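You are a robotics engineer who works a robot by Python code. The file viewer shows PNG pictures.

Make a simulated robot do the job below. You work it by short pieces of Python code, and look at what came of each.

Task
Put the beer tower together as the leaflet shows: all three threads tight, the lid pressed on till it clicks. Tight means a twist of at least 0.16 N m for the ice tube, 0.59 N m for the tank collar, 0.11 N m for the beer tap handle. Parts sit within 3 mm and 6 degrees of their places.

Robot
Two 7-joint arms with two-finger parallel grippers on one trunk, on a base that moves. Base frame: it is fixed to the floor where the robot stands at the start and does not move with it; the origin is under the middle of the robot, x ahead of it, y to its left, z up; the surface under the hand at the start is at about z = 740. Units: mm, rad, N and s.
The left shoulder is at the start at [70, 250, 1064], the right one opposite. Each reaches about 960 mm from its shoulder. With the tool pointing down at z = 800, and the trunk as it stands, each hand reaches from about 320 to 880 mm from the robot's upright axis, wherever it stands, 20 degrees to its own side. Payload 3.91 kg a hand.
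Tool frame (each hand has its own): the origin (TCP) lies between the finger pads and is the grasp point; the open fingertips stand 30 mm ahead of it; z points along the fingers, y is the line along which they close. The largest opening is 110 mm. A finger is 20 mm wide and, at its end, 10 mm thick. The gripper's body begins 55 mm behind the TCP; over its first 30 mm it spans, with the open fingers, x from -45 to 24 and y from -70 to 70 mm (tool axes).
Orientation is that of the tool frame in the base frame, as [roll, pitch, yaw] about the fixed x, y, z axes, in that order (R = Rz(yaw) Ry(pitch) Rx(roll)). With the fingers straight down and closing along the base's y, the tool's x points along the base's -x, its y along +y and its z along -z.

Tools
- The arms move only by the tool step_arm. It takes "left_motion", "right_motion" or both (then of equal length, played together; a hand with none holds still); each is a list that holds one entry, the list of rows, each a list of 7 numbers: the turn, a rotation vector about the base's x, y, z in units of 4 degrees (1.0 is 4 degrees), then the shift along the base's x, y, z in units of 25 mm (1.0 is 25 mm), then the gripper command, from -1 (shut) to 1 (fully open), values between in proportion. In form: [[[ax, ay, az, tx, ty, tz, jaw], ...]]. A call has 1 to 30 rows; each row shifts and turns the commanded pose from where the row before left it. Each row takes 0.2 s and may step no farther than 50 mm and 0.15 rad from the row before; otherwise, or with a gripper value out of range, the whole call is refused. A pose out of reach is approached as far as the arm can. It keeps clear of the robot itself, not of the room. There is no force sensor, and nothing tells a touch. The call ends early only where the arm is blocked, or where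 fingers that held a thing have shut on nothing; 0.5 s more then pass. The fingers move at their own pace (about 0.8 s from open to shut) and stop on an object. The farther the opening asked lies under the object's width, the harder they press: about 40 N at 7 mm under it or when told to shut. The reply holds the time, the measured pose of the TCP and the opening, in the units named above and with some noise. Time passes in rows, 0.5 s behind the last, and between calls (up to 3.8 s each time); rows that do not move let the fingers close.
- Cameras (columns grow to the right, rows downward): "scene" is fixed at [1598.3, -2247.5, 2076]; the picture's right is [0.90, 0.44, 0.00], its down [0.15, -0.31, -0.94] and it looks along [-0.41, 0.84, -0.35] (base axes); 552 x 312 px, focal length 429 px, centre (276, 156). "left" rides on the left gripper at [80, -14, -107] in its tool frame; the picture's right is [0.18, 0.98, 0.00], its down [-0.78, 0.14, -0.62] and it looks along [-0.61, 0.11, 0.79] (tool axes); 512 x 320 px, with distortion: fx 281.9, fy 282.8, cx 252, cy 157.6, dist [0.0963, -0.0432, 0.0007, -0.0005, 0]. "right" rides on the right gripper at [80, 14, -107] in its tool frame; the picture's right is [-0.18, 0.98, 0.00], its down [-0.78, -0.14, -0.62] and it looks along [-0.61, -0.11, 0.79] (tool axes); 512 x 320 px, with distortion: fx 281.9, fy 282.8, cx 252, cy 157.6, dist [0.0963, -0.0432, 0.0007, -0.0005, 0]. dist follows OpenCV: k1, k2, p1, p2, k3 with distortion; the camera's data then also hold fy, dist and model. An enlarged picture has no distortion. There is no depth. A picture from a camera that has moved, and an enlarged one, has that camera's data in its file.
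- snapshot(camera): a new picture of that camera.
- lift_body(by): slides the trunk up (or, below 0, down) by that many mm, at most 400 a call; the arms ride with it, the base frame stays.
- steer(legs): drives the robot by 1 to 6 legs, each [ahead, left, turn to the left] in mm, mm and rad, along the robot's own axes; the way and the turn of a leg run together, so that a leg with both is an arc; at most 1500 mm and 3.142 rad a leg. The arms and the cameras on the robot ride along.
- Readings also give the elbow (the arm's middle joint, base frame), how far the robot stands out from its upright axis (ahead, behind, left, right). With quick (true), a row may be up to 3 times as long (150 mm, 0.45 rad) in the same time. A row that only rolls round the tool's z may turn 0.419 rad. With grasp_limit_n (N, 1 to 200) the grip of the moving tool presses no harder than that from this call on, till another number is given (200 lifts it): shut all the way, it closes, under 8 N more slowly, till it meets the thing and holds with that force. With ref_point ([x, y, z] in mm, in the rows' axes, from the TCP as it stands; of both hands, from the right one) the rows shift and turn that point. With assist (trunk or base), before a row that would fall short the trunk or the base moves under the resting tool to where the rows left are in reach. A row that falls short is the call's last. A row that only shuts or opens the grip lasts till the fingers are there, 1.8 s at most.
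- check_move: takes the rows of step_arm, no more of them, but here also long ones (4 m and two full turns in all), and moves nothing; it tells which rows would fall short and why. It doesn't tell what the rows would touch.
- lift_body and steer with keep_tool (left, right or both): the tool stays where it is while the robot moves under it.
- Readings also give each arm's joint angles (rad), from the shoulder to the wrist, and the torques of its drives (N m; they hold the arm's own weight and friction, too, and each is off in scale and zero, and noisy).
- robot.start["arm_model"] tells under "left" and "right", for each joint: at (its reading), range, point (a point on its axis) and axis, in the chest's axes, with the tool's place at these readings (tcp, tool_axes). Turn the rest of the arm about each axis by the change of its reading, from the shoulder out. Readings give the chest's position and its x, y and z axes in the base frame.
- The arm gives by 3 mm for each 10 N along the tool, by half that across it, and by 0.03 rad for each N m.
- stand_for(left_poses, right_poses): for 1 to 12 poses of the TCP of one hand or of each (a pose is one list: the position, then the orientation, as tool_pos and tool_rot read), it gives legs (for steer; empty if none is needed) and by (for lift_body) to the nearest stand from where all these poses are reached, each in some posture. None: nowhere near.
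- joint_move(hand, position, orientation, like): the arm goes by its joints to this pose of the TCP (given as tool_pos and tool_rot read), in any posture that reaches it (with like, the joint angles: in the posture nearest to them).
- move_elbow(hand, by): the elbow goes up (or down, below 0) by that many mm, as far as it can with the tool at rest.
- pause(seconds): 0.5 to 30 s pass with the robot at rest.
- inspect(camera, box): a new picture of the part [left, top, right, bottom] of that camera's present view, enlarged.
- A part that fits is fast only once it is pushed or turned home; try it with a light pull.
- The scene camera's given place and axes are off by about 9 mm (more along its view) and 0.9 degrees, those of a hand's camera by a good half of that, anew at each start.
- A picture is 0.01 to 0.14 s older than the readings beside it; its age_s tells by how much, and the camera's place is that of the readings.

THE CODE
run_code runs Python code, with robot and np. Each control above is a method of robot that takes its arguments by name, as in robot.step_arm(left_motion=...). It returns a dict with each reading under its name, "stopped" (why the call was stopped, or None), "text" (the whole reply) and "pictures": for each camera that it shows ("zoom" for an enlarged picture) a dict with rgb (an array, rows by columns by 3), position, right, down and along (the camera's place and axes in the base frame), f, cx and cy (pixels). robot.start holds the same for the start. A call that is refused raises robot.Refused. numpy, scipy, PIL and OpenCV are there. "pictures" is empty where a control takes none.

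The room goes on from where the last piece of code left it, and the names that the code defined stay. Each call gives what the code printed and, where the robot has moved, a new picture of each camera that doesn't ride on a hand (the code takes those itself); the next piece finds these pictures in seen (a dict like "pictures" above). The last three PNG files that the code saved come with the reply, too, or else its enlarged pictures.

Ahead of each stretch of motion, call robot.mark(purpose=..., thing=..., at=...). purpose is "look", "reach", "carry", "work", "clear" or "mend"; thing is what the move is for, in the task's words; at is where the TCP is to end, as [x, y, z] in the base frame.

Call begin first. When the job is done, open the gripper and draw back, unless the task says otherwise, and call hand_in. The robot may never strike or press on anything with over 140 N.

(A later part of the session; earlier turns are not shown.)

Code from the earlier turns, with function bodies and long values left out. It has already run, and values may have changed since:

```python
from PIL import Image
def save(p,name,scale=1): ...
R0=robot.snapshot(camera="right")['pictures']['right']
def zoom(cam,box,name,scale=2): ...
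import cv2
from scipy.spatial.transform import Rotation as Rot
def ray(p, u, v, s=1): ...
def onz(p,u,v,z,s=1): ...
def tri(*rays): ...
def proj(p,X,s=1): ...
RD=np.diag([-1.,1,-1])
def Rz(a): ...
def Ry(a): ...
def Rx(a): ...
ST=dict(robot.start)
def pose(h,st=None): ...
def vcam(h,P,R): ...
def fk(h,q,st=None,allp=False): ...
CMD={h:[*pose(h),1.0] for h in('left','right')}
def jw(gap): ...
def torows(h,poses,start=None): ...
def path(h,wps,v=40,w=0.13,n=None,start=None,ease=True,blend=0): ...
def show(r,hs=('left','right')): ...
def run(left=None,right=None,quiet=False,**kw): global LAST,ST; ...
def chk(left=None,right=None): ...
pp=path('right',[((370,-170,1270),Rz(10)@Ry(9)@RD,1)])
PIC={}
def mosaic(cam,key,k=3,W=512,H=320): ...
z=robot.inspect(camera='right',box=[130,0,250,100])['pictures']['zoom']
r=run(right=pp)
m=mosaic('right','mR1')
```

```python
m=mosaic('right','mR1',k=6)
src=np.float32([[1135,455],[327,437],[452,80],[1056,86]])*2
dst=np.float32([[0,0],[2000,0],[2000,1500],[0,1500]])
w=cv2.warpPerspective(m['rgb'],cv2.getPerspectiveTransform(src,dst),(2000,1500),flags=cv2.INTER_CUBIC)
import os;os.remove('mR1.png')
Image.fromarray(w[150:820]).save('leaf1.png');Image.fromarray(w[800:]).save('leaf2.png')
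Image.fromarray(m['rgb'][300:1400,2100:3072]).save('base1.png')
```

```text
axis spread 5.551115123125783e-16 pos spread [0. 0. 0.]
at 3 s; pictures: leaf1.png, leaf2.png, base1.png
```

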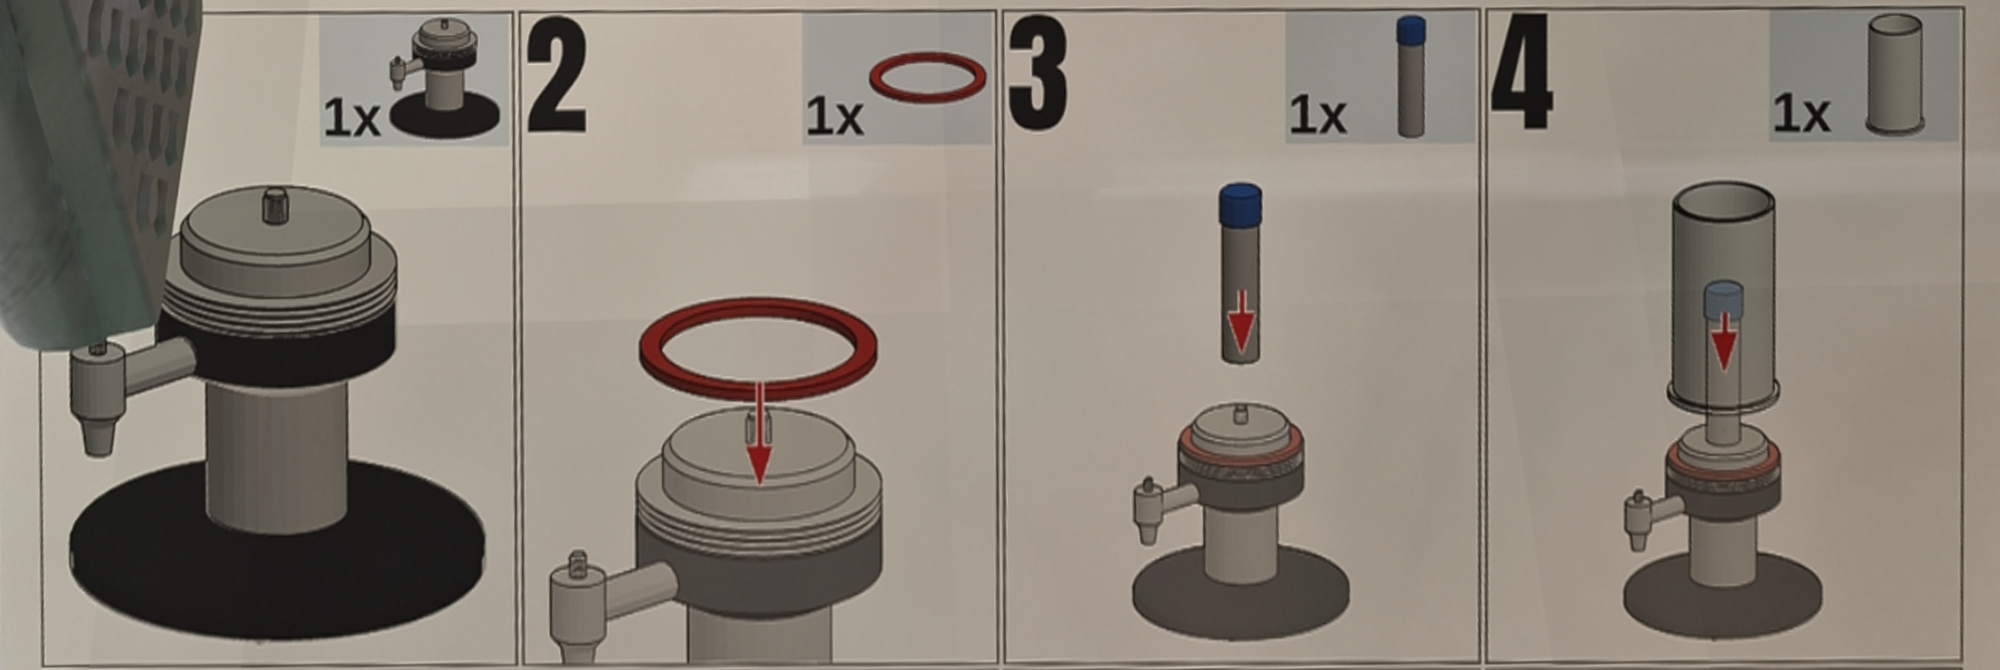

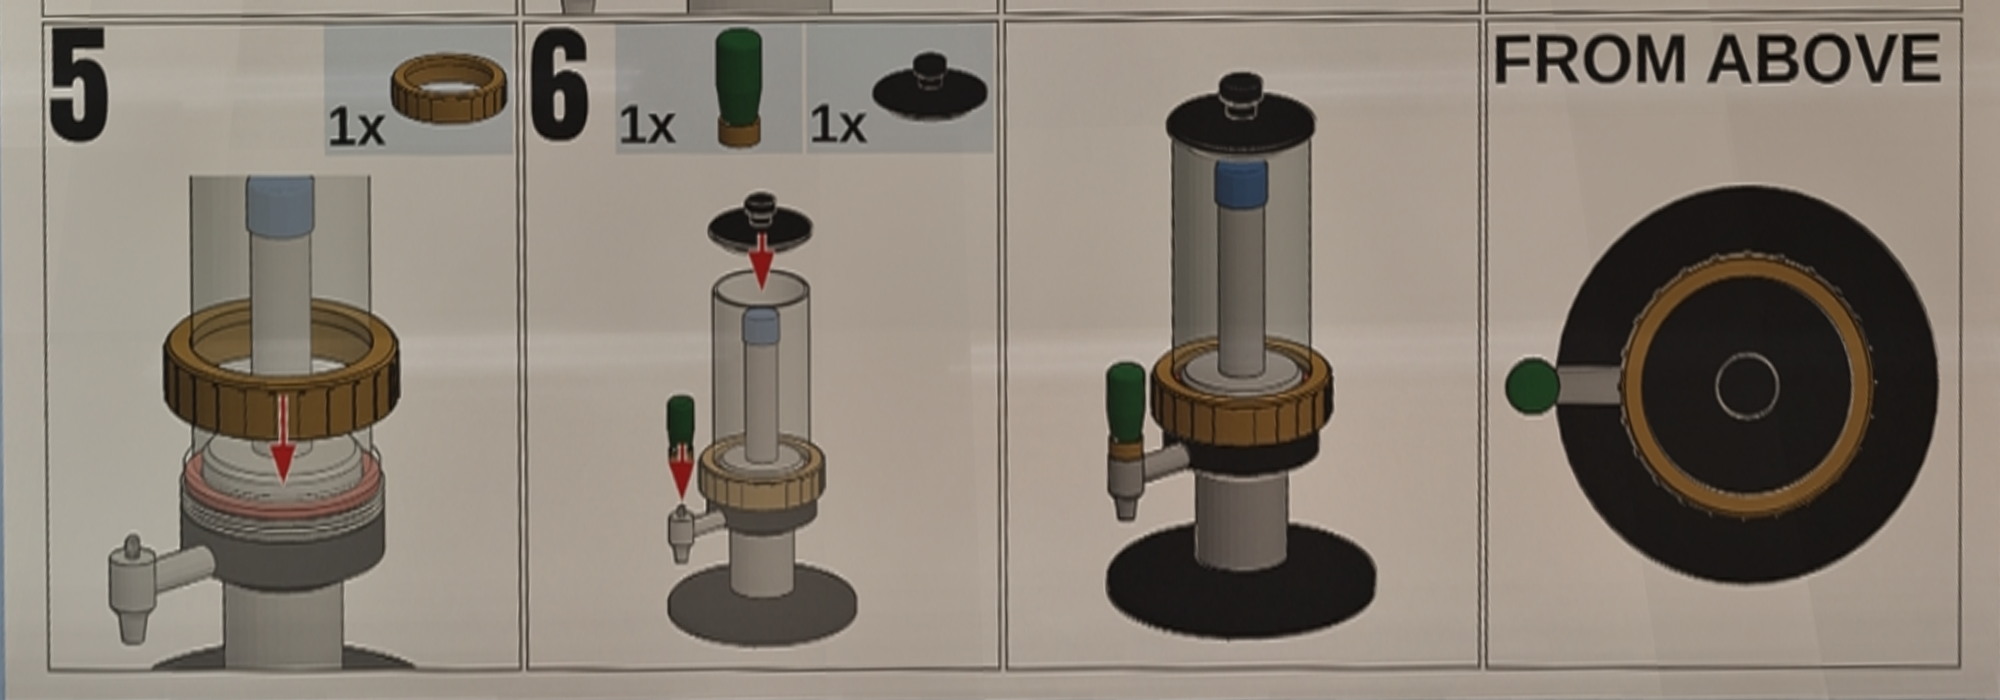

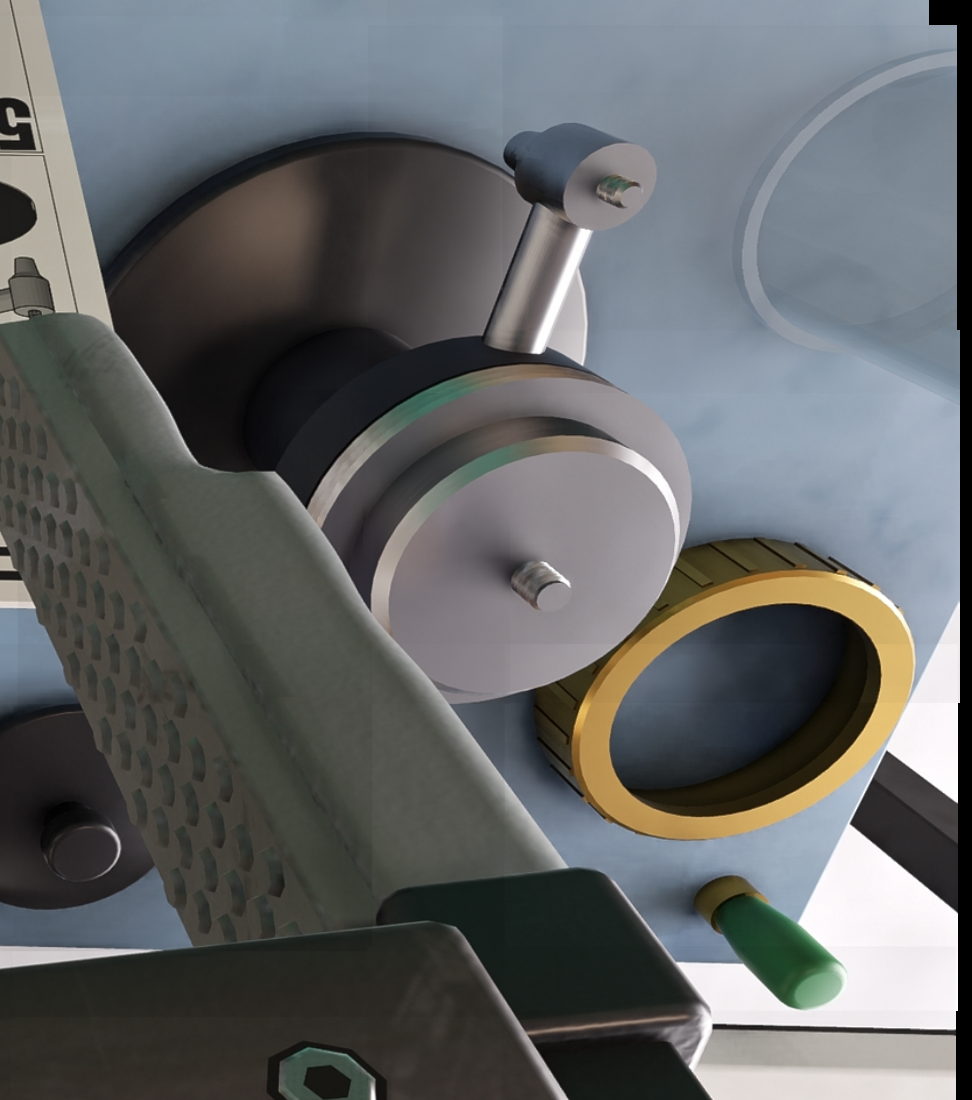

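```python
for k in('mR0','mR1','mL0'):
    p=PIC[k];P,R=p['meas'];print(k,R.T@(p['position']-P),R.T@p['right'],R.T@p['down'],R.T@p['along'])
    P,R,_=p['cmd'];print('  cmd',R.T@(p['position']-P),R.T@p['right'],R.T@p['down'],R.T@p['along'])
from scipy.optimize import least_squares
def fitc(p,uv,z,s=1):
    X=np.array([onz(p,u,v,z,s)[:2] for u,v in uv])
    f=least_squares(lambda c:np.linalg.norm(X-c[:2],axis=1)-c[2],[*X.mean(0),30]);return f.x.round(1),np.abs(f.fun).max().round(2)
print('collar out',fitc(PIC['mL0'],[(471,290),(560,209),(671,310),(585,390)],775))
print('collar in',fitc(PIC['mL0'],[(495,290),(562,232),(648,310),(580,373)],775))
print('seal out',fitc(PIC['mR0'],[(486,180),(575,92),(687,200),(600,291)],758))
print('seal in',fitc(PIC['mR0'],[(505,185),(578,113),(670,200),(598,276)],758))
print('lid',fitc(PIC['mR0'],[(812,300),(910,208),(993,285),(895,375)],752))
PIC['S1a']=robot.inspect(camera='scene',box=[262,162,354,214])['pictures']['zoom']
save(PIC['S1a'],'S1a.png',3);save(PIC['S0b'],'S0b.png',3)
```

```text
mR0 [  80.307   14.676 -107.963] [-0.179  0.984 -0.   ] [-0.774 -0.141 -0.617] [-0.607 -0.111  0.787]
  cmd [  80.1   14.8 -108.1] [-0.179  0.984  0.002] [-0.776 -0.14  -0.616] [-0.605 -0.112  0.788]
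mR1 [  80.389   13.802 -107.06 ] [-0.179  0.984  0.001] [-0.777 -0.141 -0.613] [-0.603 -0.111  0.79 ]
  cmd [  79.922   13.917 -106.813] [-0.178  0.984  0.004] [-0.777 -0.138 -0.615] [-0.604 -0.113  0.789]
mL0 [  78.213  -12.809 -106.658] [ 0.179  0.984 -0.   ] [-0.774  0.141 -0.617] [-0.607  0.111  0.787]
  cmd [  77.9  -12.7 -106.9] [ 0.179  0.984 -0.   ] [-0.776  0.141 -0.615] [-0.605  0.11   0.789]
collar out (array([665.9, 367.1,  66.4]), np.float64(0.14))
collar in (array([666.3, 367.2,  51.4]), np.float64(0.43))
seal out (array([641.5, -71.4,  55.6]), np.float64(0.07))
seal in (array([641.9, -71.1,  45.7]), np.float64(0.02))
lid (array([735.4,  96.8,  54.8]), np.float64(0.12))
at 3 s; pictures: S1a.png, S0b.png
```

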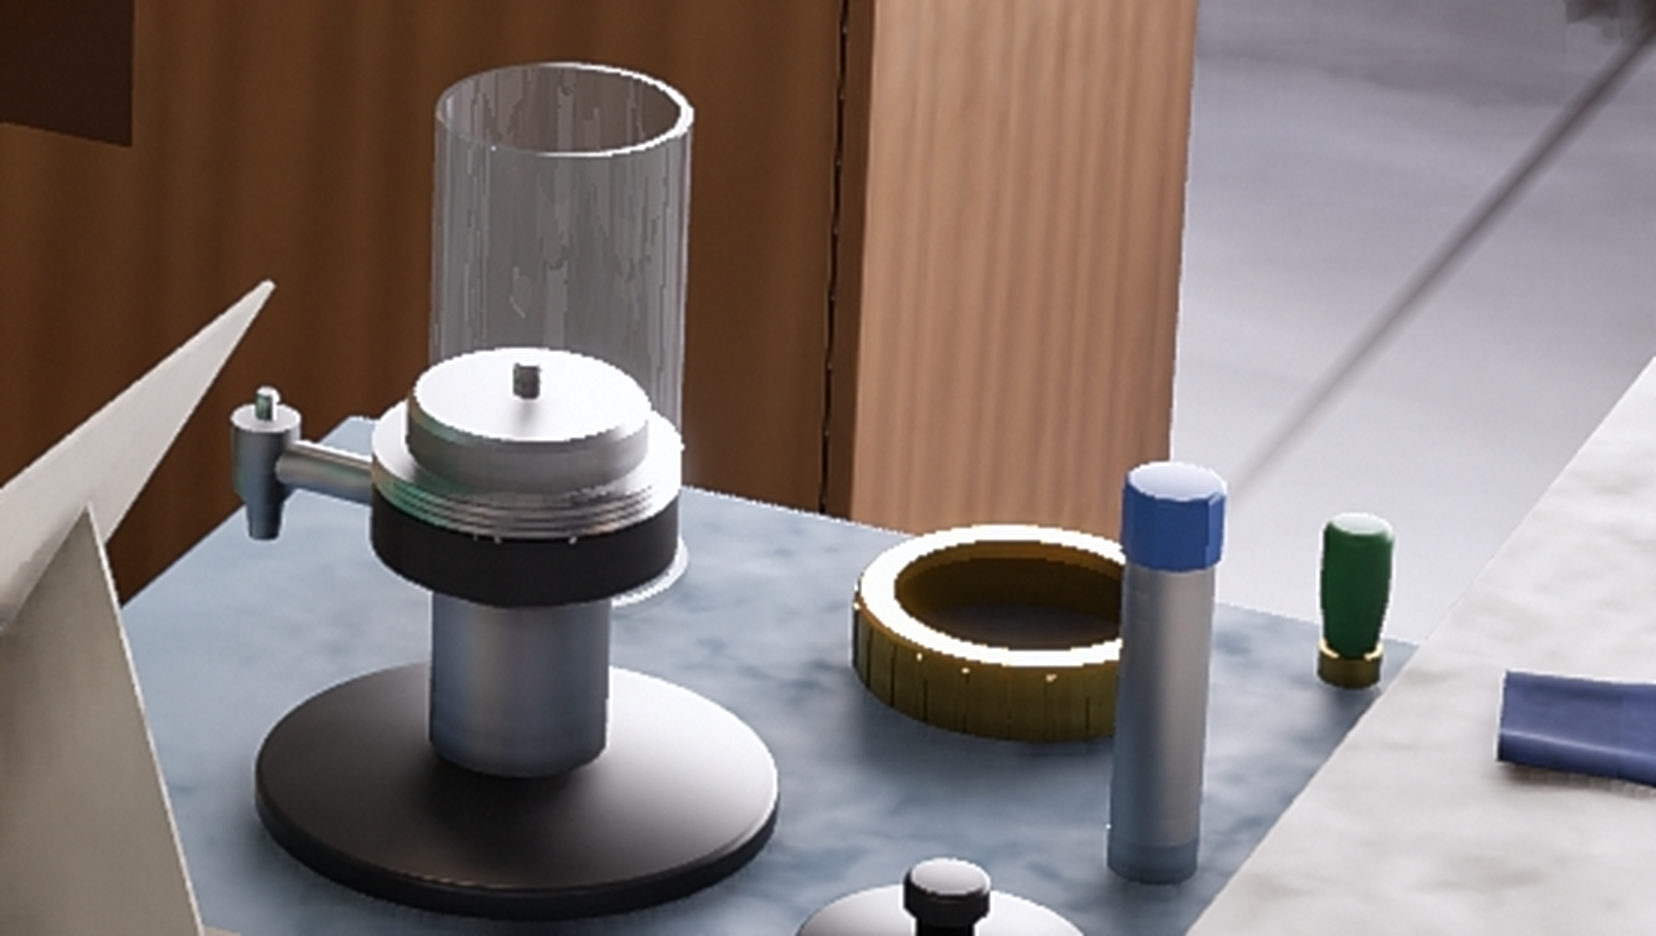

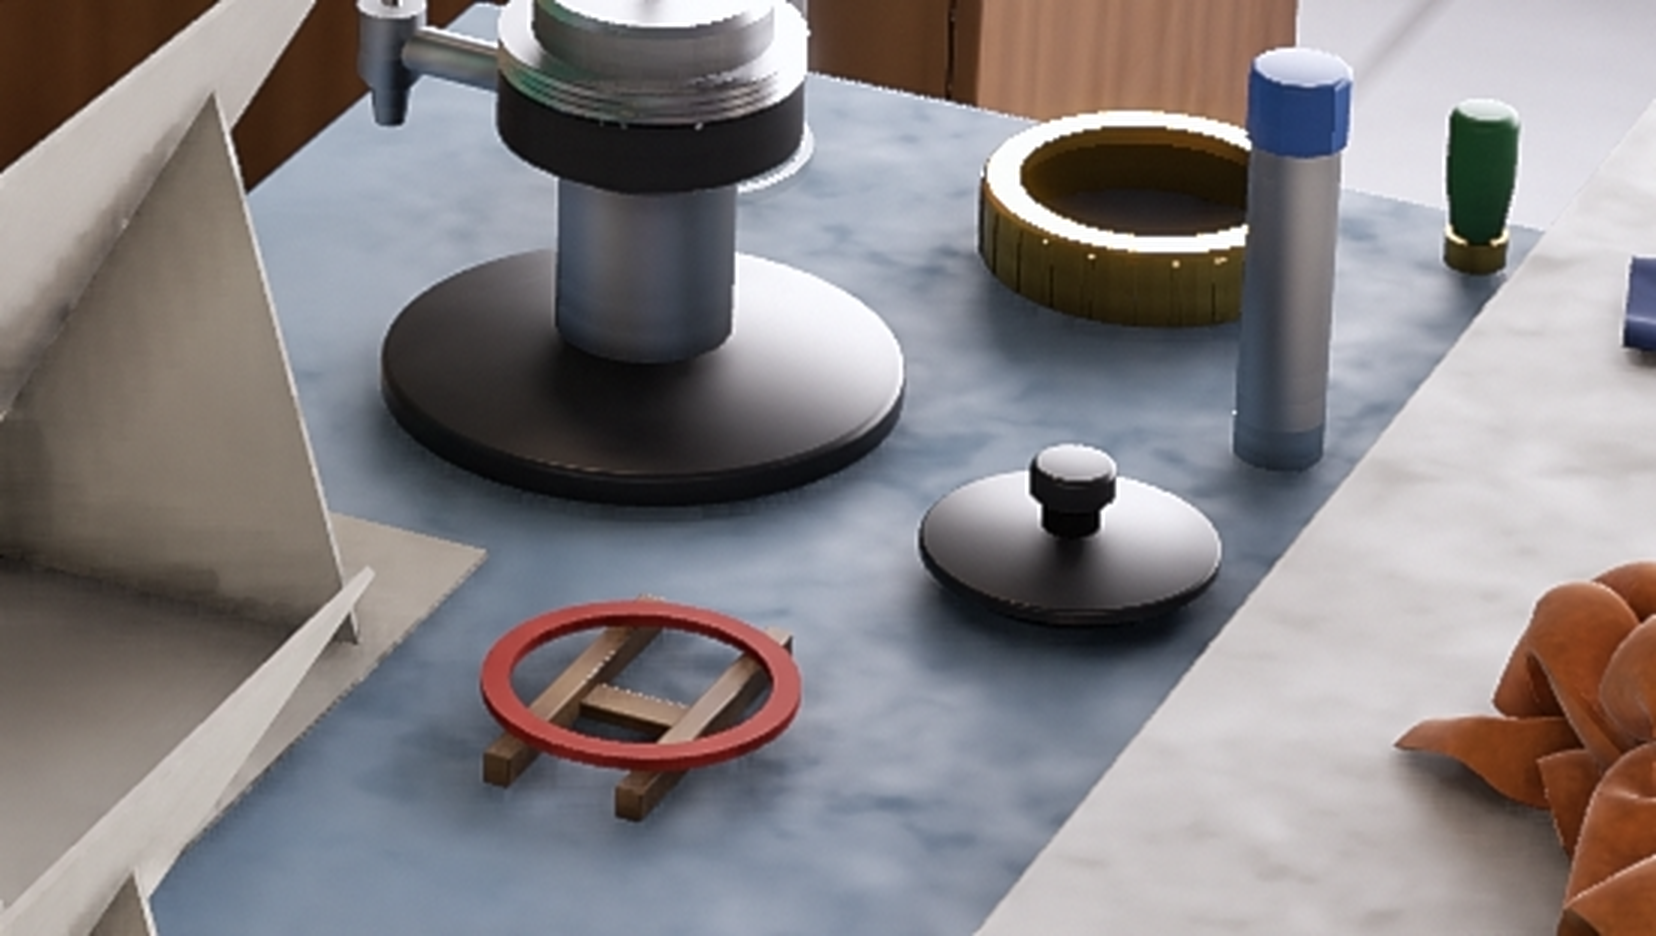

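```python
s=robot.snapshot(camera='right');print(s.keys(),s['text'])
def crop(p,c,hw,scale=3,marks=(),name=None,grid=None):
    rgb=p['rgb'];x0,y0=int(c[0]-hw[0]),int(c[1]-hw[1])
    M=np.float32([[scale,0,-x0*scale],[0,scale,-y0*scale]])
    im=cv2.warpAffine(np.ascontiguousarray(rgb),M,(int(2*hw[0]*scale),int(2*hw[1]*scale)),flags=cv2.INTER_CUBIC)
    for uv,col in marks:
        for u,v in np.atleast_2d(uv): cv2.circle(im,(int(round((u-x0)*scale*8)),int(round((v-y0)*scale*8))),10,col,-1,cv2.LINE_AA,3)
    if grid:
        for x in range((x0//grid+1)*grid,x0+2*hw[0],grid):
            cv2.line(im,(int((x-x0)*scale),0),(int((x-x0)*scale),8),(255,255,0),1);cv2.putText(im,str(x),(int((x-x0)*scale)-15,20),0,0.4,(255,255,0),1)
        for y in range((y0//grid+1)*grid,y0+2*hw[1],grid):
            cv2.line(im,(0,int((y-y0)*scale)),(8,int((y-y0)*scale)),(255,255,0),1);cv2.putText(im,str(y),(10,int((y-y0)*scale)+4),0,0.4,(255,255,0),1)
    if name: Image.fromarray(im).save(name)
    return im
NOM={'left':np.array([80,-14,-107.]),'right':np.array([80,14,-107.])}
def _o(a,r):
    a=np.array(a)/np.linalg.norm(a);r=np.array(r)-a*(a@r);r/=np.linalg.norm(r);return np.array([r,np.cross(a,r),a]).T
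NOMR={'left':_o([-.605,.110,.789],[.179,.984,0]),'right':_o([-.605,-.110,.789],[-.179,.984,0])}
def toolof(p):
    h=p['cam'];C=np.array([p['right'],p['down'],p['along']]).T
    R=Rot.from_matrix(C@NOMR[h].T).as_matrix();return p['position']-R@NOM[h],R
ims=[]
for k in('mL0','mR0'):
    p=PIC[k];P,R=toolof(p);row=[]
    for sy in(-1,1):
        X=np.array([[x,sy*55,z] for x in(-10,10) for z in(30,20,10,0,-10,-20)]+[[10,sy*65,30]])
        uv=proj(p,X@R.T+P);row.append(crop(p,uv[[0,2,6,8]].mean(0),(130,130),2.5,[(uv,(255,0,0))],grid=20))
    ims.append(np.hstack(row))
Image.fromarray(np.vstack(ims)).save('f.png')
```

```text
dict_keys(['stopped', 'text', 'taken', 'pictures']) taken
at 3 s; pictures: f.png
```

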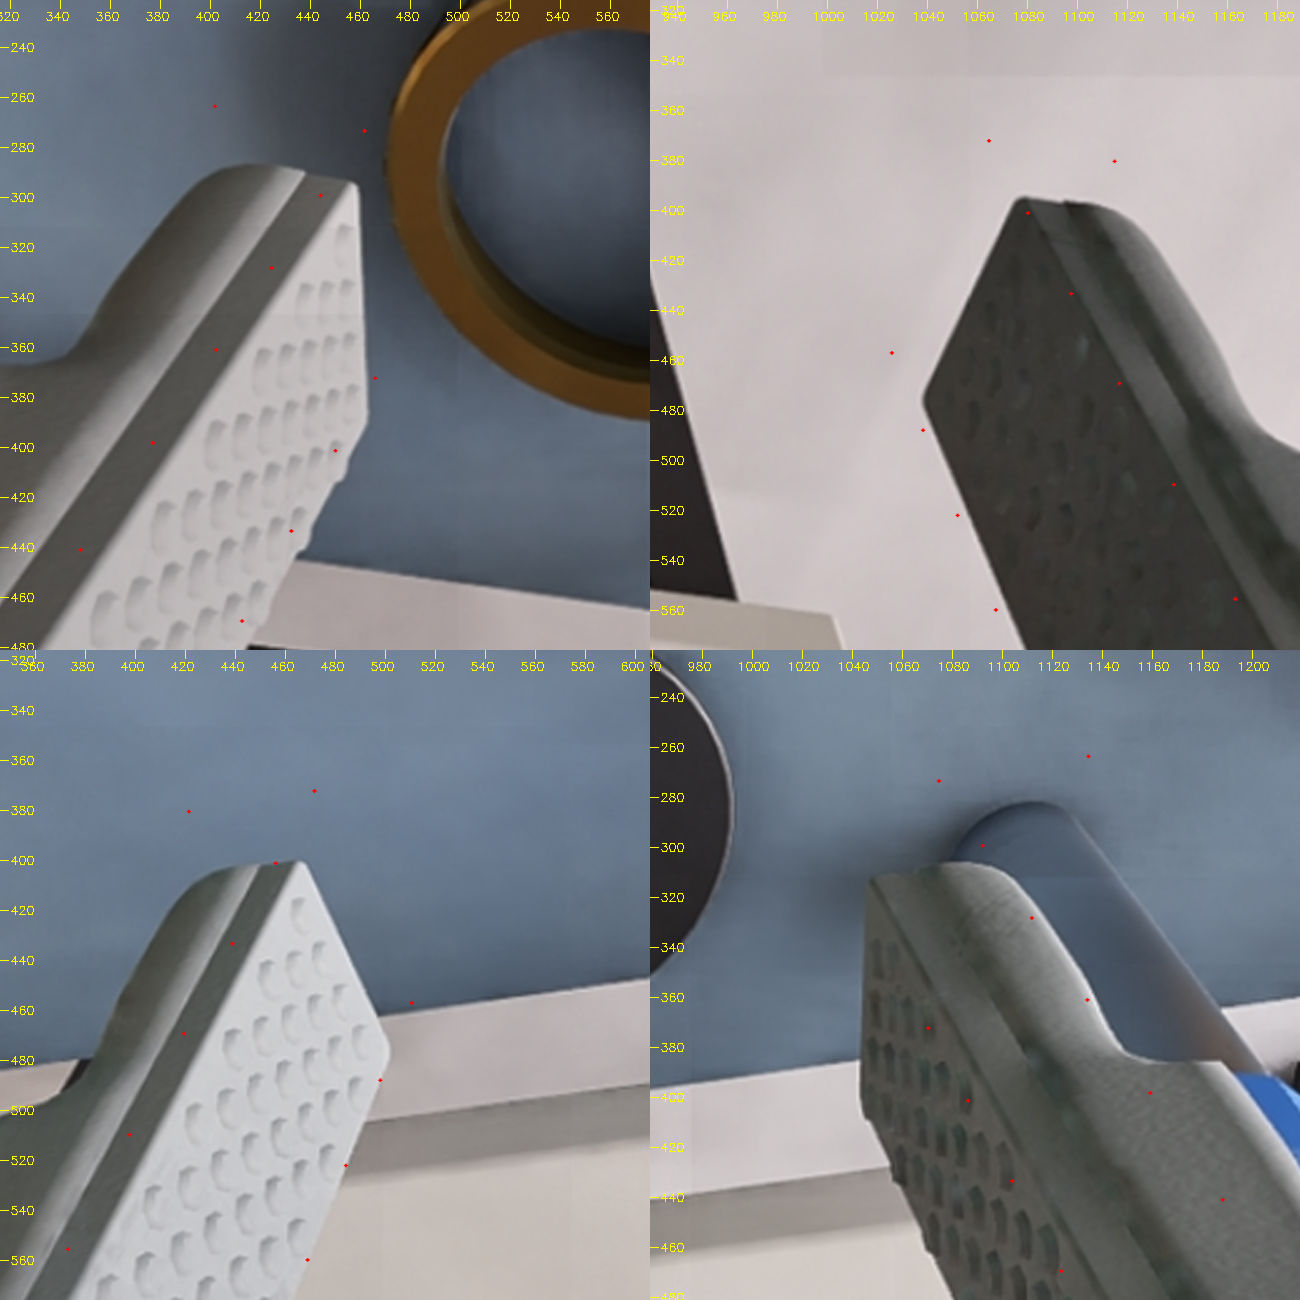

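```python
for k in('S0a','S0b','S1a'):PIC[k]['cam']='scene'
V={};PRI={};OBS={}
def var(n,v,sig=None):
    V[n]=float(v)
    if sig: PRI[n]=(float(v),sig)
for c,(sp,sr) in dict(left=(3.5,.45),right=(3.5,.45),scene=(10,.7)).items():
    for i in range(3): var(f'{c}.t{i}',0,sp*(2 if c=='scene' and i==2 else 1));var(f'{c}.r{i}',0,sr)
    var(c+'.f',0,0.2)
def cal(key,V_=None):
    v=V_ or V;p=PIC[key] if isinstance(key,str) else key;c=p['cam']
    if '_C' not in p: p['_C']=Rot.from_matrix(np.array([p['right'],p['down'],p['along']]).T).as_matrix()
    C=p['_C']
    t=np.array([v[f'{c}.t{i}'] for i in range(3)]);r=np.array([v[f'{c}.r{i}'] for i in range(3)])
    if isinstance(key,str) and key+'.t0' in v:
        t=t+[v[f'{key}.t{i}'] for i in range(3)];r=r+[v[f'{key}.r{i}'] for i in range(3)]
    C2=C@cv2.Rodrigues(np.radians(r))[0]
    q=dict(p);q.update(position=p['position']+C@t,right=C2[:,0],down=C2[:,1],along=C2[:,2],f=p['f']*(1+v[c+'.f']/100));return q
def usepic(key,sp=0.3,sr=0.06):
    if PIC[key]['cam']!='scene' and key+'.t0' not in V:
        for i in range(3): var(f'{key}.t{i}',0,sp);var(f'{key}.r{i}',0,sr)
def val(e,v): return v[e] if isinstance(e,str) else e(v) if callable(e) else e
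def rays(p,uv):
    uv=np.atleast_2d(uv);d=p['along']+np.outer((uv[:,0]-p['cx'])/p['f'],p['right'])+np.outer((uv[:,1]-p['cy'])/p['f'],p['down']);return p['position'],d
def res1(o,v,cache):
    kind,key,uv,ex,sig=o
    ck=(key,kind=='tool')
    if ck not in cache: cache[ck]=cal(PIC[key] if kind=='tool' else key,v)
    p=cache[ck];e=np.array([val(x,v) for x in ex],float)
    if kind=='tool':
        if '_tool' not in PIC[key]: PIC[key]['_tool']=toolof(PIC[key])
        P,R=PIC[key]['_tool'];return (proj(p,R@e+P)[0]-uv)/sig
    if kind=='pt': return (proj(p,e)[0]-uv)/sig
    def g(uv):
        o_,d=rays(p,uv)
        if kind=='circ':
            X=o_+d*((e[2]-o_[2])/d[:,2:]);return np.linalg.norm(X[:,:2]-e[:2],axis=1)-e[3]
        w=e[:2]-o_[:2];return np.abs(d[:,0]*w[1]-d[:,1]*w[0])/np.linalg.norm(d[:,:2],axis=1)-e[2]
    uv=np.array(uv,float);g0=g(uv);gr=np.hypot(g(uv+[.5,0])-g0,g(uv+[0,.5])-g0)*2
    return g0/gr/sig
def solve(verbose=True,only=None):
    names=[n for n in V if only is None or only(n)];x0=np.array([V[n] for n in names])
    def F(x):
        v=dict(V);v.update(zip(names,x));cache={}
        rs=np.concatenate([res1(o,v,cache) for o in OBS.values()])
        rs=np.sign(rs)*np.sqrt(2*(np.sqrt(1+rs**2)-1)+1e-18)
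        return np.r_[rs,[(v[n]-PRI[n][0])/PRI[n][1] if n in PRI else (v[n]-V[n])/100 for n in names]]
    f=least_squares(F,x0,method='lm',max_nfev=len(names)*15)
    V.update(zip(names,f.x));global SD;SD=dict(zip(names,np.sqrt(np.diag(np.linalg.pinv(f.jac.T@f.jac)))))
    if verbose:
        cache={};print('rms px',{k:round(float(np.sqrt(np.mean(res1(o,V,cache)**2))*o[4]),1) for k,o in OBS.items()})
def pv(*pre):
    for q in pre: print(' '.join(f"{n}={V[n]:.2f}({SD.get(n,0):.2f})" for n in V if n.startswith(q)))
def PT(name,key,uv,ex,sig=1.5,s=1,kind='pt'):
    if kind!='tool':usepic(key)
    OBS[name+'@'+key]=(kind,key,(np.array(uv,float)+.5)/s-.5,ex,sig)
var('g.tip',30,0.4);var('g.w',10,0.3);var('g.x0',0,0.2);var('g.h',55,0.15)
for n,x in dict(sx=24,sz=-62,sy1=22,sy2=42).items():var('g.'+n,x)
fc={'mL0':[(459.3,293.5),(463.5,390.5),(1076.5,393.5),(1037.5,476)],'mR0':[(467.5,399),(503.5,477),(1046.5,310.5),(1043,403.5)]}
sc={'mL0':[(221,703),(507,733),(1123,798),(1350,822)],'mR0':[(240,792),(438,772),(971,716),(1214,692)]}
for k in fc:
    for i,(sx,sy) in enumerate([(1,-1),(-1,-1),(1,1),(-1,1)]):
        PT(f'f{i}',k,fc[k][i],(lambda v,sx=sx:v['g.x0']+sx*v['g.w'],lambda v,sy=sy:sy*v['g.h'],'g.tip'),1.2,kind='tool')
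    for i,(n,sy) in enumerate([('g.sy2',-1),('g.sy1',-1),('g.sy1',1),('g.sy2',1)]):
        PT(f's{i}',k,sc[k][i],('g.sx',lambda v,n=n,sy=sy:sy*v[n],'g.sz'),1.5,kind='tool')
var('table.z',740,2)
for n,x in {'base.x':540,'base.y':175,'base.zstud':910,'tap.x':432,'tap.y':200,'tap.zstud':885,'tap.ztop':875,'lid.x':735,'lid.y':97,'lid.zknob':780,'han.x':790,'han.y':418,'han.ztop':800,'tc.x':808,'tc.y':447}.items():var(n,x)
PT('stud','mR1',(2653,896),('base.x','base.y','base.zstud'),2);PT('stud','S1a',(527,365),('base.x','base.y','base.zstud'),.6,3)
PT('tstud','mR1',(2731,496),('tap.x','tap.y','tap.zstud'),2);PT('tstud','S1a',(267,391),('tap.x','tap.y','tap.zstud'),.6,3)
PT('ttop','mR1',(2711,486),('tap.x','tap.y','tap.ztop'),2);PT('ttop','S1a',(266,418),('tap.x','tap.y','tap.ztop'),.6,3)
for k,uv,sg,s in[('mL0',(173,343),1.5,1),('mR0',(908,320),1.5,1),('mR1',(2184,1152),3,1),('S0b',(1074,461),.6,3)]:PT('knob',k,uv,('lid.x','lid.y','lid.zknob'),sg,s)
for k,uv,sg,s in[('mL0',(631,484),1.5,1),('mR0',(1491,328),1.5,1),('mR1',(2915,1285),3,1),('S1a',(1358,523),.6,3)]:PT('han',k,uv,('han.x','han.y','han.ztop'),sg,s)
def CI(name,key,uvs,ex,sig=1.5,s=1,kind='circ'): PT(name,key,uvs,ex,sig,s,kind)
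for n,x in {'col.x':666,'col.y':367,'col.ztop':775,'col.ri':51.4,'seal.x':641.5,'seal.y':-71,'seal.ztop':757,'seal.ro':55.6,'seal.ri':45.7}.items():var(n,x)
ci=('col.x','col.y','col.ztop','col.ri')
CI('coli','mL0',[(495,290),(562,232),(648,310),(580,373)],ci)
CI('coli','mR1',np.array([(610,745),(790,604),(881,672),(700,817)])+[2100,300],ci,3)
CI('coli','S1a',[(895,595),(1030,542),(1030,650)],ci,.7,3)
so=('seal.x','seal.y','seal.ztop','seal.ro')
CI('sealo','mR0',[(486,180),(575,93),(687,200),(600,291)],so)
CI('sealo','S0b',[(481,680),(641,600),(802,681),(641,759)],so,.7,3)
solve();pv('left','right','scene','g.','base','tap','lid','han','col','seal')
```

```text
rms px {'f0@mL0': 0.1, 'f1@mL0': 0.5, 'f2@mL0': 0.5, 'f3@mL0': 0.4, 's0@mL0': 0.4, 's1@mL0': 0.2, 's2@mL0': 0.2, 's3@mL0': 0.3, 'f0@mR0': 0.2, 'f1@mR0': 0.3, 'f2@mR0': 0.3, 'f3@mR0': 1.9, 's0@mR0': 0.5, 's1@mR0': 0.5, 's2@mR0': 0.5, 's3@mR0': 0.3, 'stud@mR1': 1.0, 'stud@S1a': 0.4, 'tstud@mR1': 0.8, 'tstud@S1a': 0.3, 'ttop@mR1': 0.7, 'ttop@S1a': 0.1, 'knob@mL0': 0.6, 'knob@mR0': 1.1, 'knob@mR1': 1.1, 'knob@S0b': 0.5, 'han@mL0': 0.6, 'han@mR0': 1.1, 'han@mR1': 2.5, 'han@S1a': 0.1, 'coli@mL0': 0.7, 'coli@mR1': 1.2, 'coli@S1a': 0.5, 'sealo@mR0': 0.2, 'sealo@S0b': 0.2}
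left.t0=-1.02(0.36) left.r0=0.28(0.21) left.t1=-3.31(0.63) left.r1=0.00(0.12) left.t2=3.99(0.62) left.r2=0.05(0.08) left.f=-0.05(0.18)
right.t0=2.51(0.38) right.r0=-0.39(0.20) right.t1=-5.73(0.65) right.r1=0.20(0.12) right.t2=-6.15(0.65) right.r2=-0.36(0.08) right.f=-0.02(0.18)
scene.t0=-0.19(8.12) scene.r0=0.24(0.17) scene.t1=4.07(8.54) scene.r1=0.12(0.16) scene.t2=-18.46(13.98) scene.r2=-0.70(0.23) scene.f=-0.05(0.20)
g.tip=29.94(0.39) g.w=9.76(0.10) g.x0=-0.03(0.20) g.h=55.00(0.15) g.sx=23.35(0.80) g.sz=-63.03(0.70) g.sy1=24.75(0.30) g.sy2=45.15(0.53)
base.x=534.13(1.51) base.y=164.09(1.20) base.zstud=918.97(2.35)
tap.x=421.95(1.40) tap.y=170.50(1.28) tap.zstud=881.83(2.47) tap.ztop=870.86(2.49)
lid.x=732.96(1.99) lid.y=102.11(1.05) lid.zknob=780.79(2.72)
han.x=780.72(2.30) han.y=419.66(1.40) han.ztop=802.42(3.13)
col.x=663.52(2.00) col.y=365.49(1.06) col.ztop=767.99(2.94) col.ri=51.64(0.44)
seal.x=640.19(1.71) seal.y=-70.06(1.44) seal.ztop=752.96(2.49) seal.ro=56.45(0.42) seal.ri=45.70(100.00)
at 3 s; pictures: none, as the robot has not moved
```

```python
for n,x in {'base.rp':97,'base.zp':752,'base.rc':33,'base.rh':57,'base.zh0':835,'base.zh1':862,'base.zsh':885,'base.rs':45,'base.rs2':42,'base.zs':905,'base.rsh':55,
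 'tank.x':470,'tank.y':360,'tank.ro':50,'tank.ri':46,'tank.ztop':930,'tank.rf':56,'tube.x':775,'tube.y':215,'tube.ztop':890,'tube.r':16.5,'tube.rc':18.5,'tube.zc':860,'han.r':14,'han.rf':12,'col.ro':67,'col.rt':65,'lid.r':54,'lid.zr':752,'lid.rk':15,'seal.zbot':748}.items():var(n,x)
B=('base.x','base.y');T=('tank.x','tank.y');U=('tube.x','tube.y');Hn=('han.x','han.y');Co=('col.x','col.y');Li=('lid.x','lid.y');Se=('seal.x','seal.y')
def S(name,uvs,ex,key='S1a',sig=.7): CI(name,key,uvs,ex,sig,3,'circ' if len(ex)==4 else 'cyl')
S('pl',[(255,785),(779,800)],B+('base.rp',));S('plb',[(517,918)],B+('table.z','base.rp'));S('plt',[(517,893)],B+('base.zp','base.rp'))
S('colm',[(431,650),(609,650)],B+('base.rc',));S('head',[(371,510),(679,530)],B+('base.rh',));S('h0',[(524,607)],B+('base.zh0','base.rh'));S('h1',[(524,541)],B+('base.zh1','base.rh'))
S('sp',[(407,425),(650,430)],B+('base.rs',));S('spb',[(527,490)],B+('base.zsh','base.rs'));S('spt',[(528,441),(530,348)],B+('base.zs','base.rs2'))
S('tank',[(436,108),(694,113),(566,62),(565,158)],T+('tank.ztop','tank.ro'));S('tanks',[(431,300),(688,300),(685,420)],T+('tank.ro',));S('tankf',[(689,558)],T+('tank.rf',));S('tankfb',[(630,603)],T+('table.z','tank.rf'))
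PT('tubet','S1a',(1176,482),U+('tube.ztop',),.7,3);S('tubec',[(1123,520),(1226,520)],U+('tube.rc',));S('tubecb',[(1172,572)],U+('tube.zc','tube.rc'));S('tubes',[(1114,700),(1207,700)],U+('tube.r',));S('tubeb',[(1152,883)],U+('table.z','tube.r'))
S('hans',[(1321,550),(1393,550)],Hn+('han.r',));S('hanf',[(1318,665),(1381,665)],Hn+('han.rf',));S('hanb',[(1349,689)],Hn+('table.z','han.rf'))
S('cols',[(853,625)],Co+('col.ro',));S('colb',[(1030,741)],Co+('table.z','col.ro'));S('colt',[(1030,667),(1030,525)],Co+('col.ztop','col.rt'))
S('lids',[(919,545),(1222,550)],Li+('lid.r',),'S0b');S('lidk',[(1030,475),(1117,480)],Li+('lid.rk',),'S0b');S('sealb',[(641,769)],Se+('seal.zbot','seal.ro'),'S0b')
o=np.array([2100,300])
CI('spt','mR1',np.array([(388,610),(570,447),(675,530),(500,692)])+o,B+('base.zs','base.rs2'),3)
CI('sh','mR1',np.array([(520,377),(691,490),(350,475)])+o,B+('base.zsh','base.rsh'),3)
CI('plb','mR1',np.array([(350,131),(200,178)])+o,B+('table.z','base.rp'),3)
CI('tankfb','mR1',np.array([(733,245),(850,85)])+o,T+('table.z','tank.rf'),3)
CI('colb','mR1',np.array([(535,715),(750,538)])+o,Co+('table.z','col.ro'),3)
CI('colt','mR1',np.array([(578,745),(800,574),(700,840)])+o,Co+('col.ztop','col.rt'),3)
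CI('spt','mL0',[(153,140),(120,55)],B+('base.zs','base.rs2'));CI('tank','mL0',[(535,155),(647,25),(410,85)],T+('tank.ztop','tank.ro'));CI('tanki','mL0',[(535,146),(631,25)],T+('tank.ztop','tank.ri'))
CI('colb','mL0',[(565,194)],Co+('table.z','col.ro'));CI('plt','mL0',[(285,204)],B+('base.zp','base.rp'))
CI('plt','mR0',[(975,114)],B+('base.zp','base.rp'));CI('sh','mR0',[(1060,100)],B+('base.zsh','base.rsh'));CI('spt','mR0',[(1075,67)],B+('base.zs','base.rs2'))
CI('tubeb','mR0',[(1112,282),(1090,293)],U+('table.z','tube.r'));CI('tubes','mR0',[(1160,333)],U+('tube.r',),kind='cyl')
CI('lid','mR0',[(812,300),(910,208),(993,285),(895,375)],Li+('lid.zr','lid.r'));CI('lid','mL0',[(109,298),(165,248),(280,338),(230,390)],Li+('lid.zr','lid.r'))
CI('seali','mR0',[(505,185),(578,113),(670,200),(598,276)],Se+('seal.ztop','seal.ri'))
solve();pv('left','right','scene','g.','table','base','tap','lid','han','col','seal','tank','tube')
def ring(ex,n=60):
    x,y,z,r=[val(e,V) for e in ex];a=np.linspace(0,2*np.pi,n,endpoint=False);return np.c_[x+r*np.cos(a),y+r*np.sin(a),np.full(n,z)]
def allrings():
    s={o[3] for o in OBS.values() if o[0]=='circ'};return np.vstack([ring(e) for e in s])
p=cal('mR1');crop(p,(2590,850),(480,520),1.4,[(proj(p,allrings()),(255,0,0))],'o1.png',100)
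p=cal('S1a');crop(p,(276,156),(276,156),3,[(proj(p,allrings()),(255,0,0))],'o2.png',50);
```

```text
rms px {'f0@mL0': 0.1, 'f1@mL0': 0.4, 'f2@mL0': 0.4, 'f3@mL0': 0.5, 's0@mL0': 0.5, 's1@mL0': 0.2, 's2@mL0': 0.2, 's3@mL0': 0.3, 'f0@mR0': 0.3, 'f1@mR0': 0.2, 'f2@mR0': 0.2, 'f3@mR0': 2.0, 's0@mR0': 0.5, 's1@mR0': 0.6, 's2@mR0': 0.5, 's3@mR0': 0.4, 'stud@mR1': 1.8, 'stud@S1a': 0.7, 'tstud@mR1': 0.6, 'tstud@S1a': 0.1, 'ttop@mR1': 0.6, 'ttop@S1a': 0.1, 'knob@mL0': 1.2, 'knob@mR0': 1.1, 'knob@mR1': 0.6, 'knob@S0b': 0.6, 'han@mL0': 0.4, 'han@mR0': 0.8, 'han@mR1': 2.4, 'han@S1a': 0.2, 'coli@mL0': 0.7, 'coli@mR1': 1.4, 'coli@S1a': 0.5, 'sealo@mR0': 0.2, 'sealo@S0b': 0.3, 'pl@S1a': 0.4, 'plb@S1a': 0.5, 'plt@S1a': 0.0, 'colm@S1a': 0.0, 'head@S1a': 0.3, 'h0@S1a': 0.0, 'h1@S1a': 0.0, 'sp@S1a': 0.5, 'spb@S1a': 0.8, 'spt@S1a': 0.2, 'tank@S1a': 0.3, 'tanks@S1a': 0.3, 'tankf@S1a': 0.0, 'tankfb@S1a': 2.8, 'tubet@S1a': 0.0, 'tubec@S1a': 0.3, 'tubecb@S1a': 0.0, 'tubes@S1a': 0.6, 'tubeb@S1a': 0.3, 'hans@S1a': 0.0, 'hanf@S1a': 0.4, 'hanb@S1a': 1.0, 'cols@S1a': 0.5, 'colb@S1a': 0.8, 'colt@S1a': 0.3, 'lids@S0b': 0.6, 'lidk@S0b': 0.2, 'sealb@S0b': 0.0, 'spt@mR1': 1.3, 'sh@mR1': 1.6, 'plb@mR1': 2.7, 'tankfb@mR1': 2.6, 'colb@mR1': 0.7, 'colt@mR1': 0.7, 'spt@mL0': 2.6, 'tank@mL0': 3.1, 'tanki@mL0': 3.2, 'colb@mL0': 2.0, 'plt@mL0': 0.4, 'plt@mR0': 0.2, 'sh@mR0': 0.4, 'spt@mR0': 0.0, 'tubeb@mR0': 1.8, 'tubes@mR0': 0.3, 'lid@mR0': 0.6, 'lid@mL0': 0.7, 'seali@mR0': 0.5}
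left.t0=-0.98(0.27) left.r0=0.26(0.14) left.t1=-3.33(0.49) left.r1=-0.01(0.10) left.t2=3.92(0.60) left.r2=0.04(0.07) left.f=-0.08(0.18)
right.t0=2.43(0.29) right.r0=-0.43(0.14) right.t1=-5.77(0.50) right.r1=0.23(0.09) right.t2=-6.21(0.63) right.r2=-0.34(0.07) right.f=-0.03(0.17)
scene.t0=-7.23(6.32) scene.r0=0.22(0.14) scene.t1=4.28(7.12) scene.r1=0.24(0.12) scene.t2=-10.25(10.07) scene.r2=-0.92(0.12) scene.f=-0.03(0.19)
g.tip=29.89(0.39) g.w=9.76(0.10) g.x0=-0.03(0.20) g.h=55.02(0.15) g.sx=23.50(0.63) g.sz=-63.16(0.62) g.sy1=24.71(0.25) g.sy2=45.08(0.44)
table.z=738.97(1.47)
base.x=534.10(0.93) base.y=164.13(0.69) base.zstud=919.40(1.33) base.rp=100.03(0.49) base.zp=749.99(1.61) base.rc=33.68(0.57) base.rh=58.02(0.61) base.zh0=846.40(1.54) base.zh1=873.21(1.52) base.zsh=887.00(1.40) base.rs=45.29(0.64) base.rs2=42.31(0.35) base.zs=906.79(1.18) base.rsh=58.27(0.46)
tap.x=422.16(0.94) tap.y=171.10(0.95) tap.zstud=881.51(1.50) tap.ztop=870.54(1.52)
lid.x=733.12(1.32) lid.y=102.03(0.82) lid.zknob=781.68(1.59) lid.r=55.38(0.35) lid.zr=750.53(1.86) lid.rk=15.73(0.56)
han.x=780.53(1.42) han.y=419.39(1.10) han.ztop=803.78(1.63) han.r=14.00(0.58) han.rf=12.51(0.62)
col.x=663.35(1.31) col.y=365.49(0.94) col.ztop=769.09(1.59) col.ri=51.59(0.42) col.ro=66.92(0.82) col.rt=65.09(0.74)
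seal.x=640.35(1.23) seal.y=-69.50(0.99) seal.ztop=753.68(1.48) seal.ro=56.36(0.37) seal.ri=46.41(0.47) seal.zbot=749.57(1.65)
tank.x=459.06(0.96) tank.y=364.21(0.72) tank.ro=51.62(0.36) tank.ri=46.90(0.85) tank.ztop=936.84(1.42) tank.rf=55.91(0.75)
tube.x=767.90(1.38) tube.y=228.59(1.09) tube.ztop=895.52(1.58) tube.r=16.88(0.55) tube.rc=18.87(0.58) tube.zc=850.23(1.66)
at 3 s; pictures: o1.png, o2.png
```

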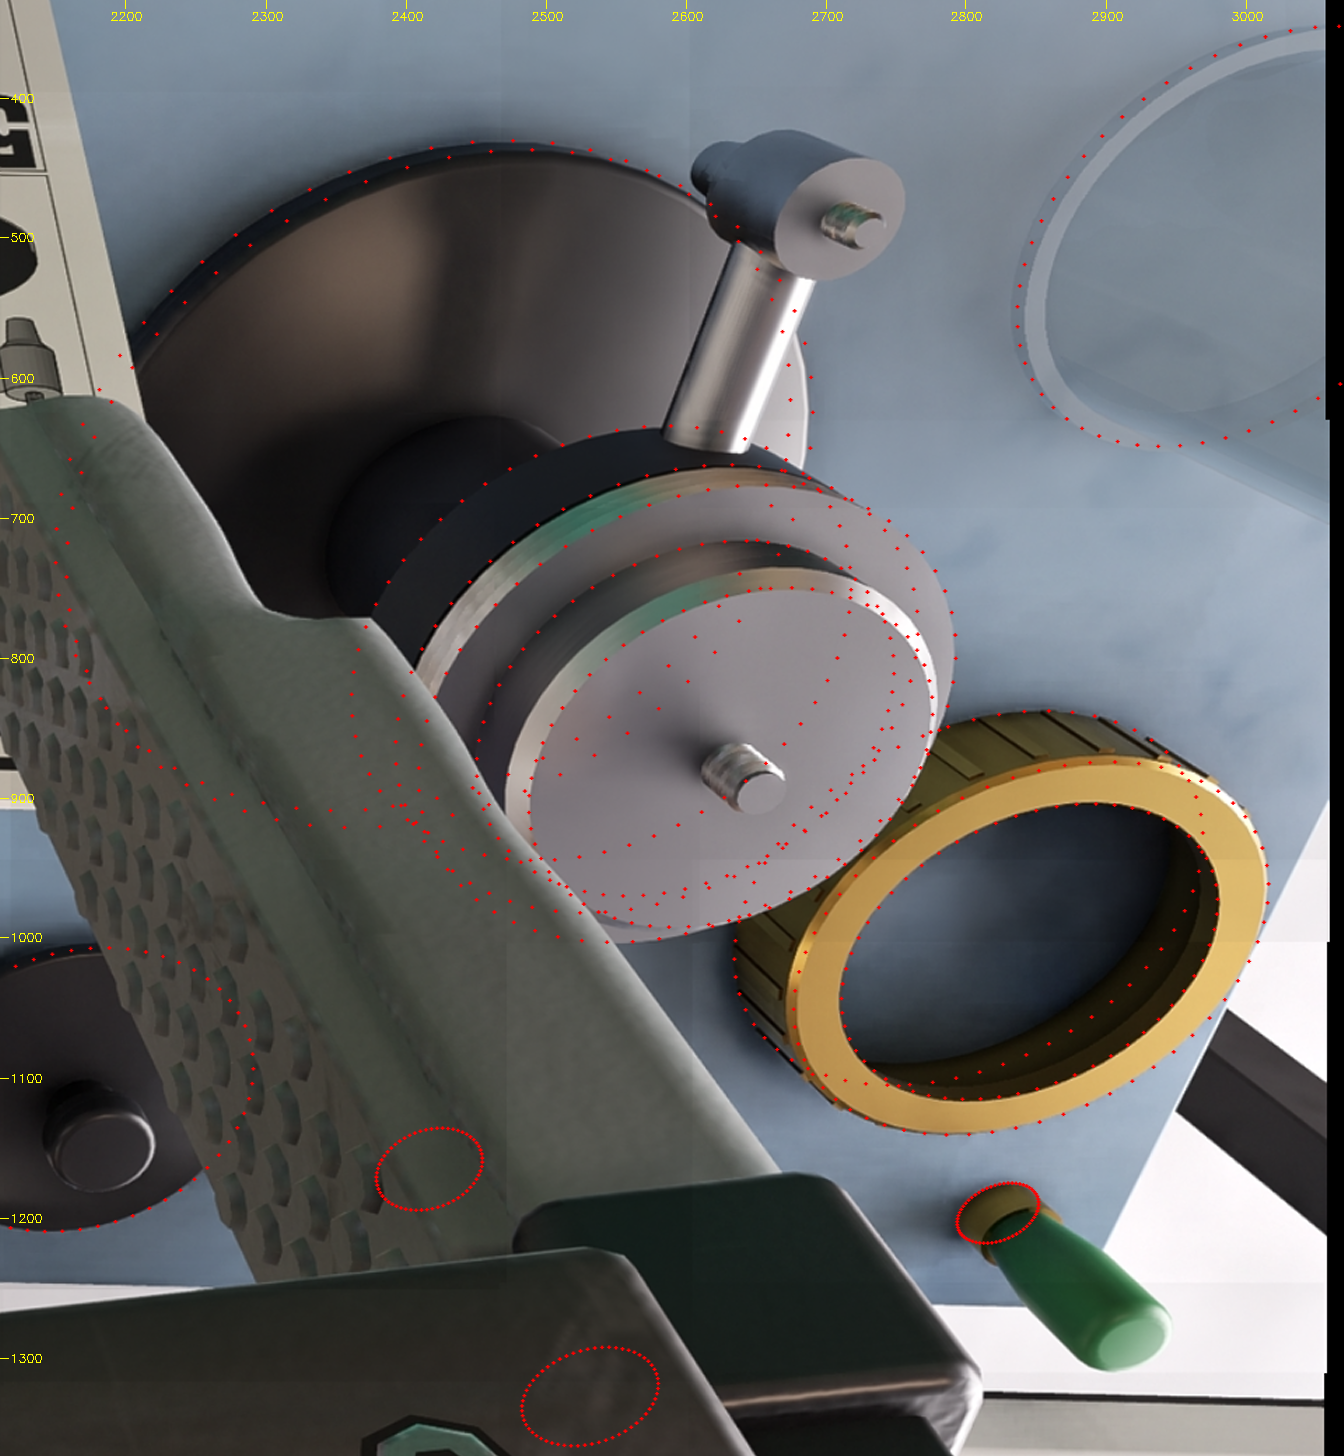

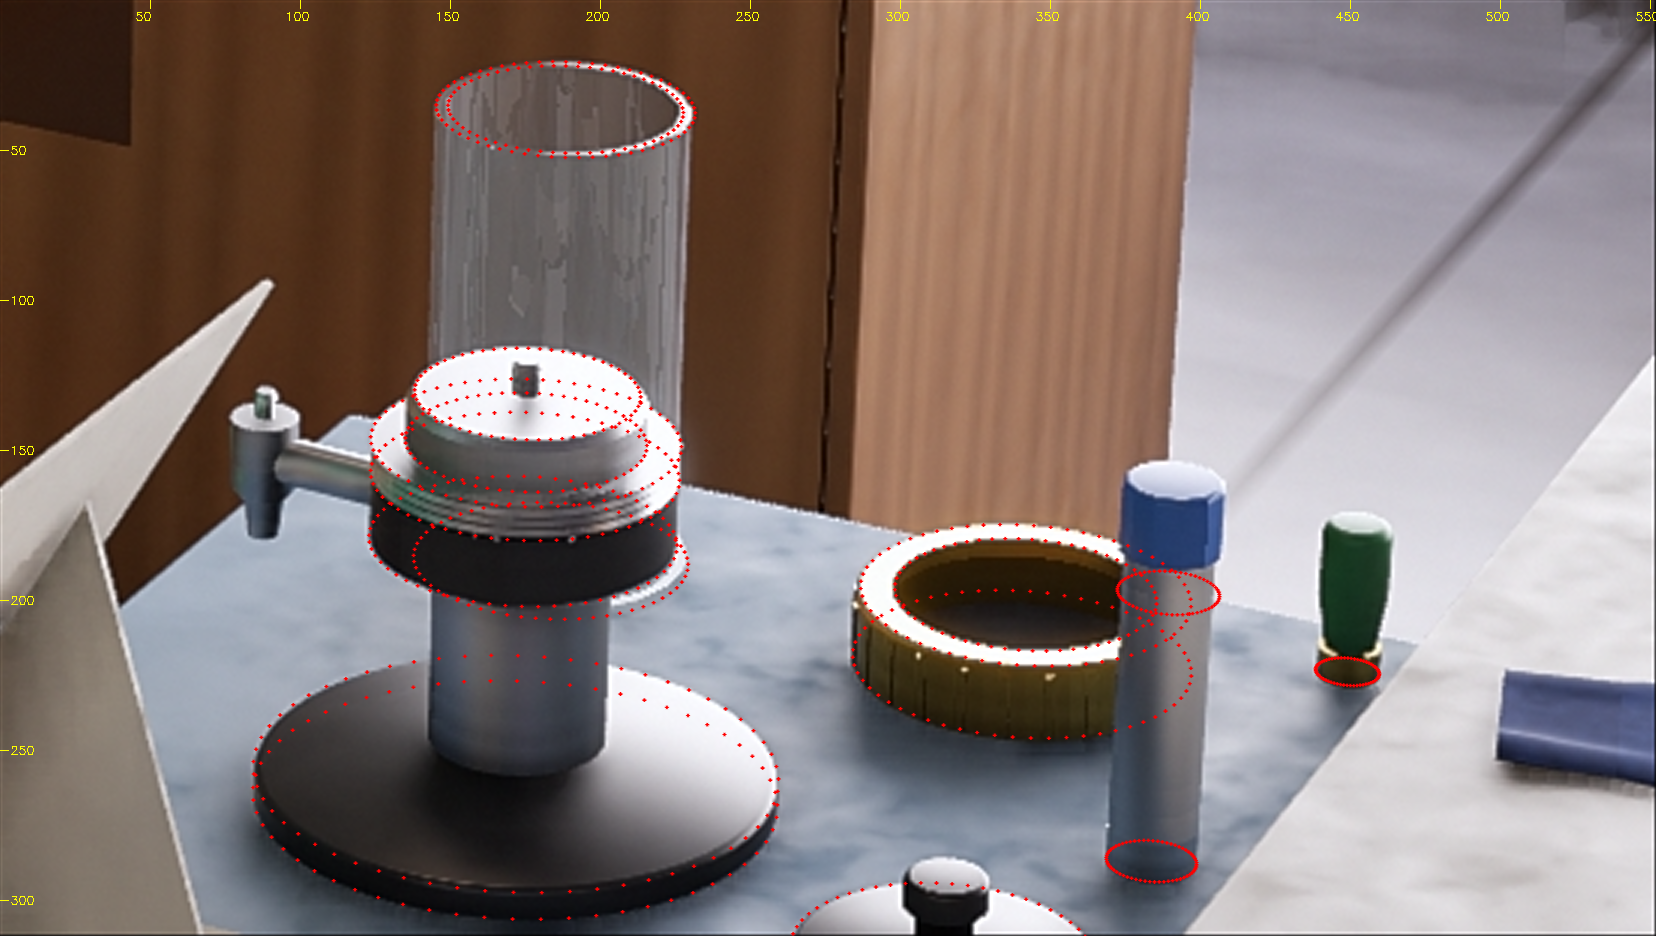

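```python
OBS.pop('tubecb@S1a');OBS.pop('tankfb@S1a')
p=cal('mR1');o,d=rays(p,np.array([[327,437],[1060,453]])*2);n=np.cross(*d)
o2,d2=ray(cal('S1a'),270,283,3);X=o2+d2*((o-o2)@n)/(d2@n);print('top left',X,'top right',onz(p,654,874,X[2]),'bottom',onz(p,904,160,742),onz(p,2112,172,742))
print('table near',onz(p,644,76,739),onz(p,3000,92,739),'far left',onz(cal('mL0'),688,479,739),onz(cal('mL0'),762,10,739))
zoom('scene',[175,90,325,175],'a.png',2);zoom('scene',[130,150,330,290],'b.png',2);
```

```text
top left [ 499.369   12.171 1001.619] top right [ 498.014 -406.488 1001.619] bottom [ 347.612 -406.591  742.   ] [348.162  14.856 742.   ]
table near [ 322.089 -494.122  739.   ] [321.738 306.528 739.   ] far left [818.623 460.856 739.   ] [471.148 461.442 739.   ]
at 3 s; pictures: a.png, b.png
```

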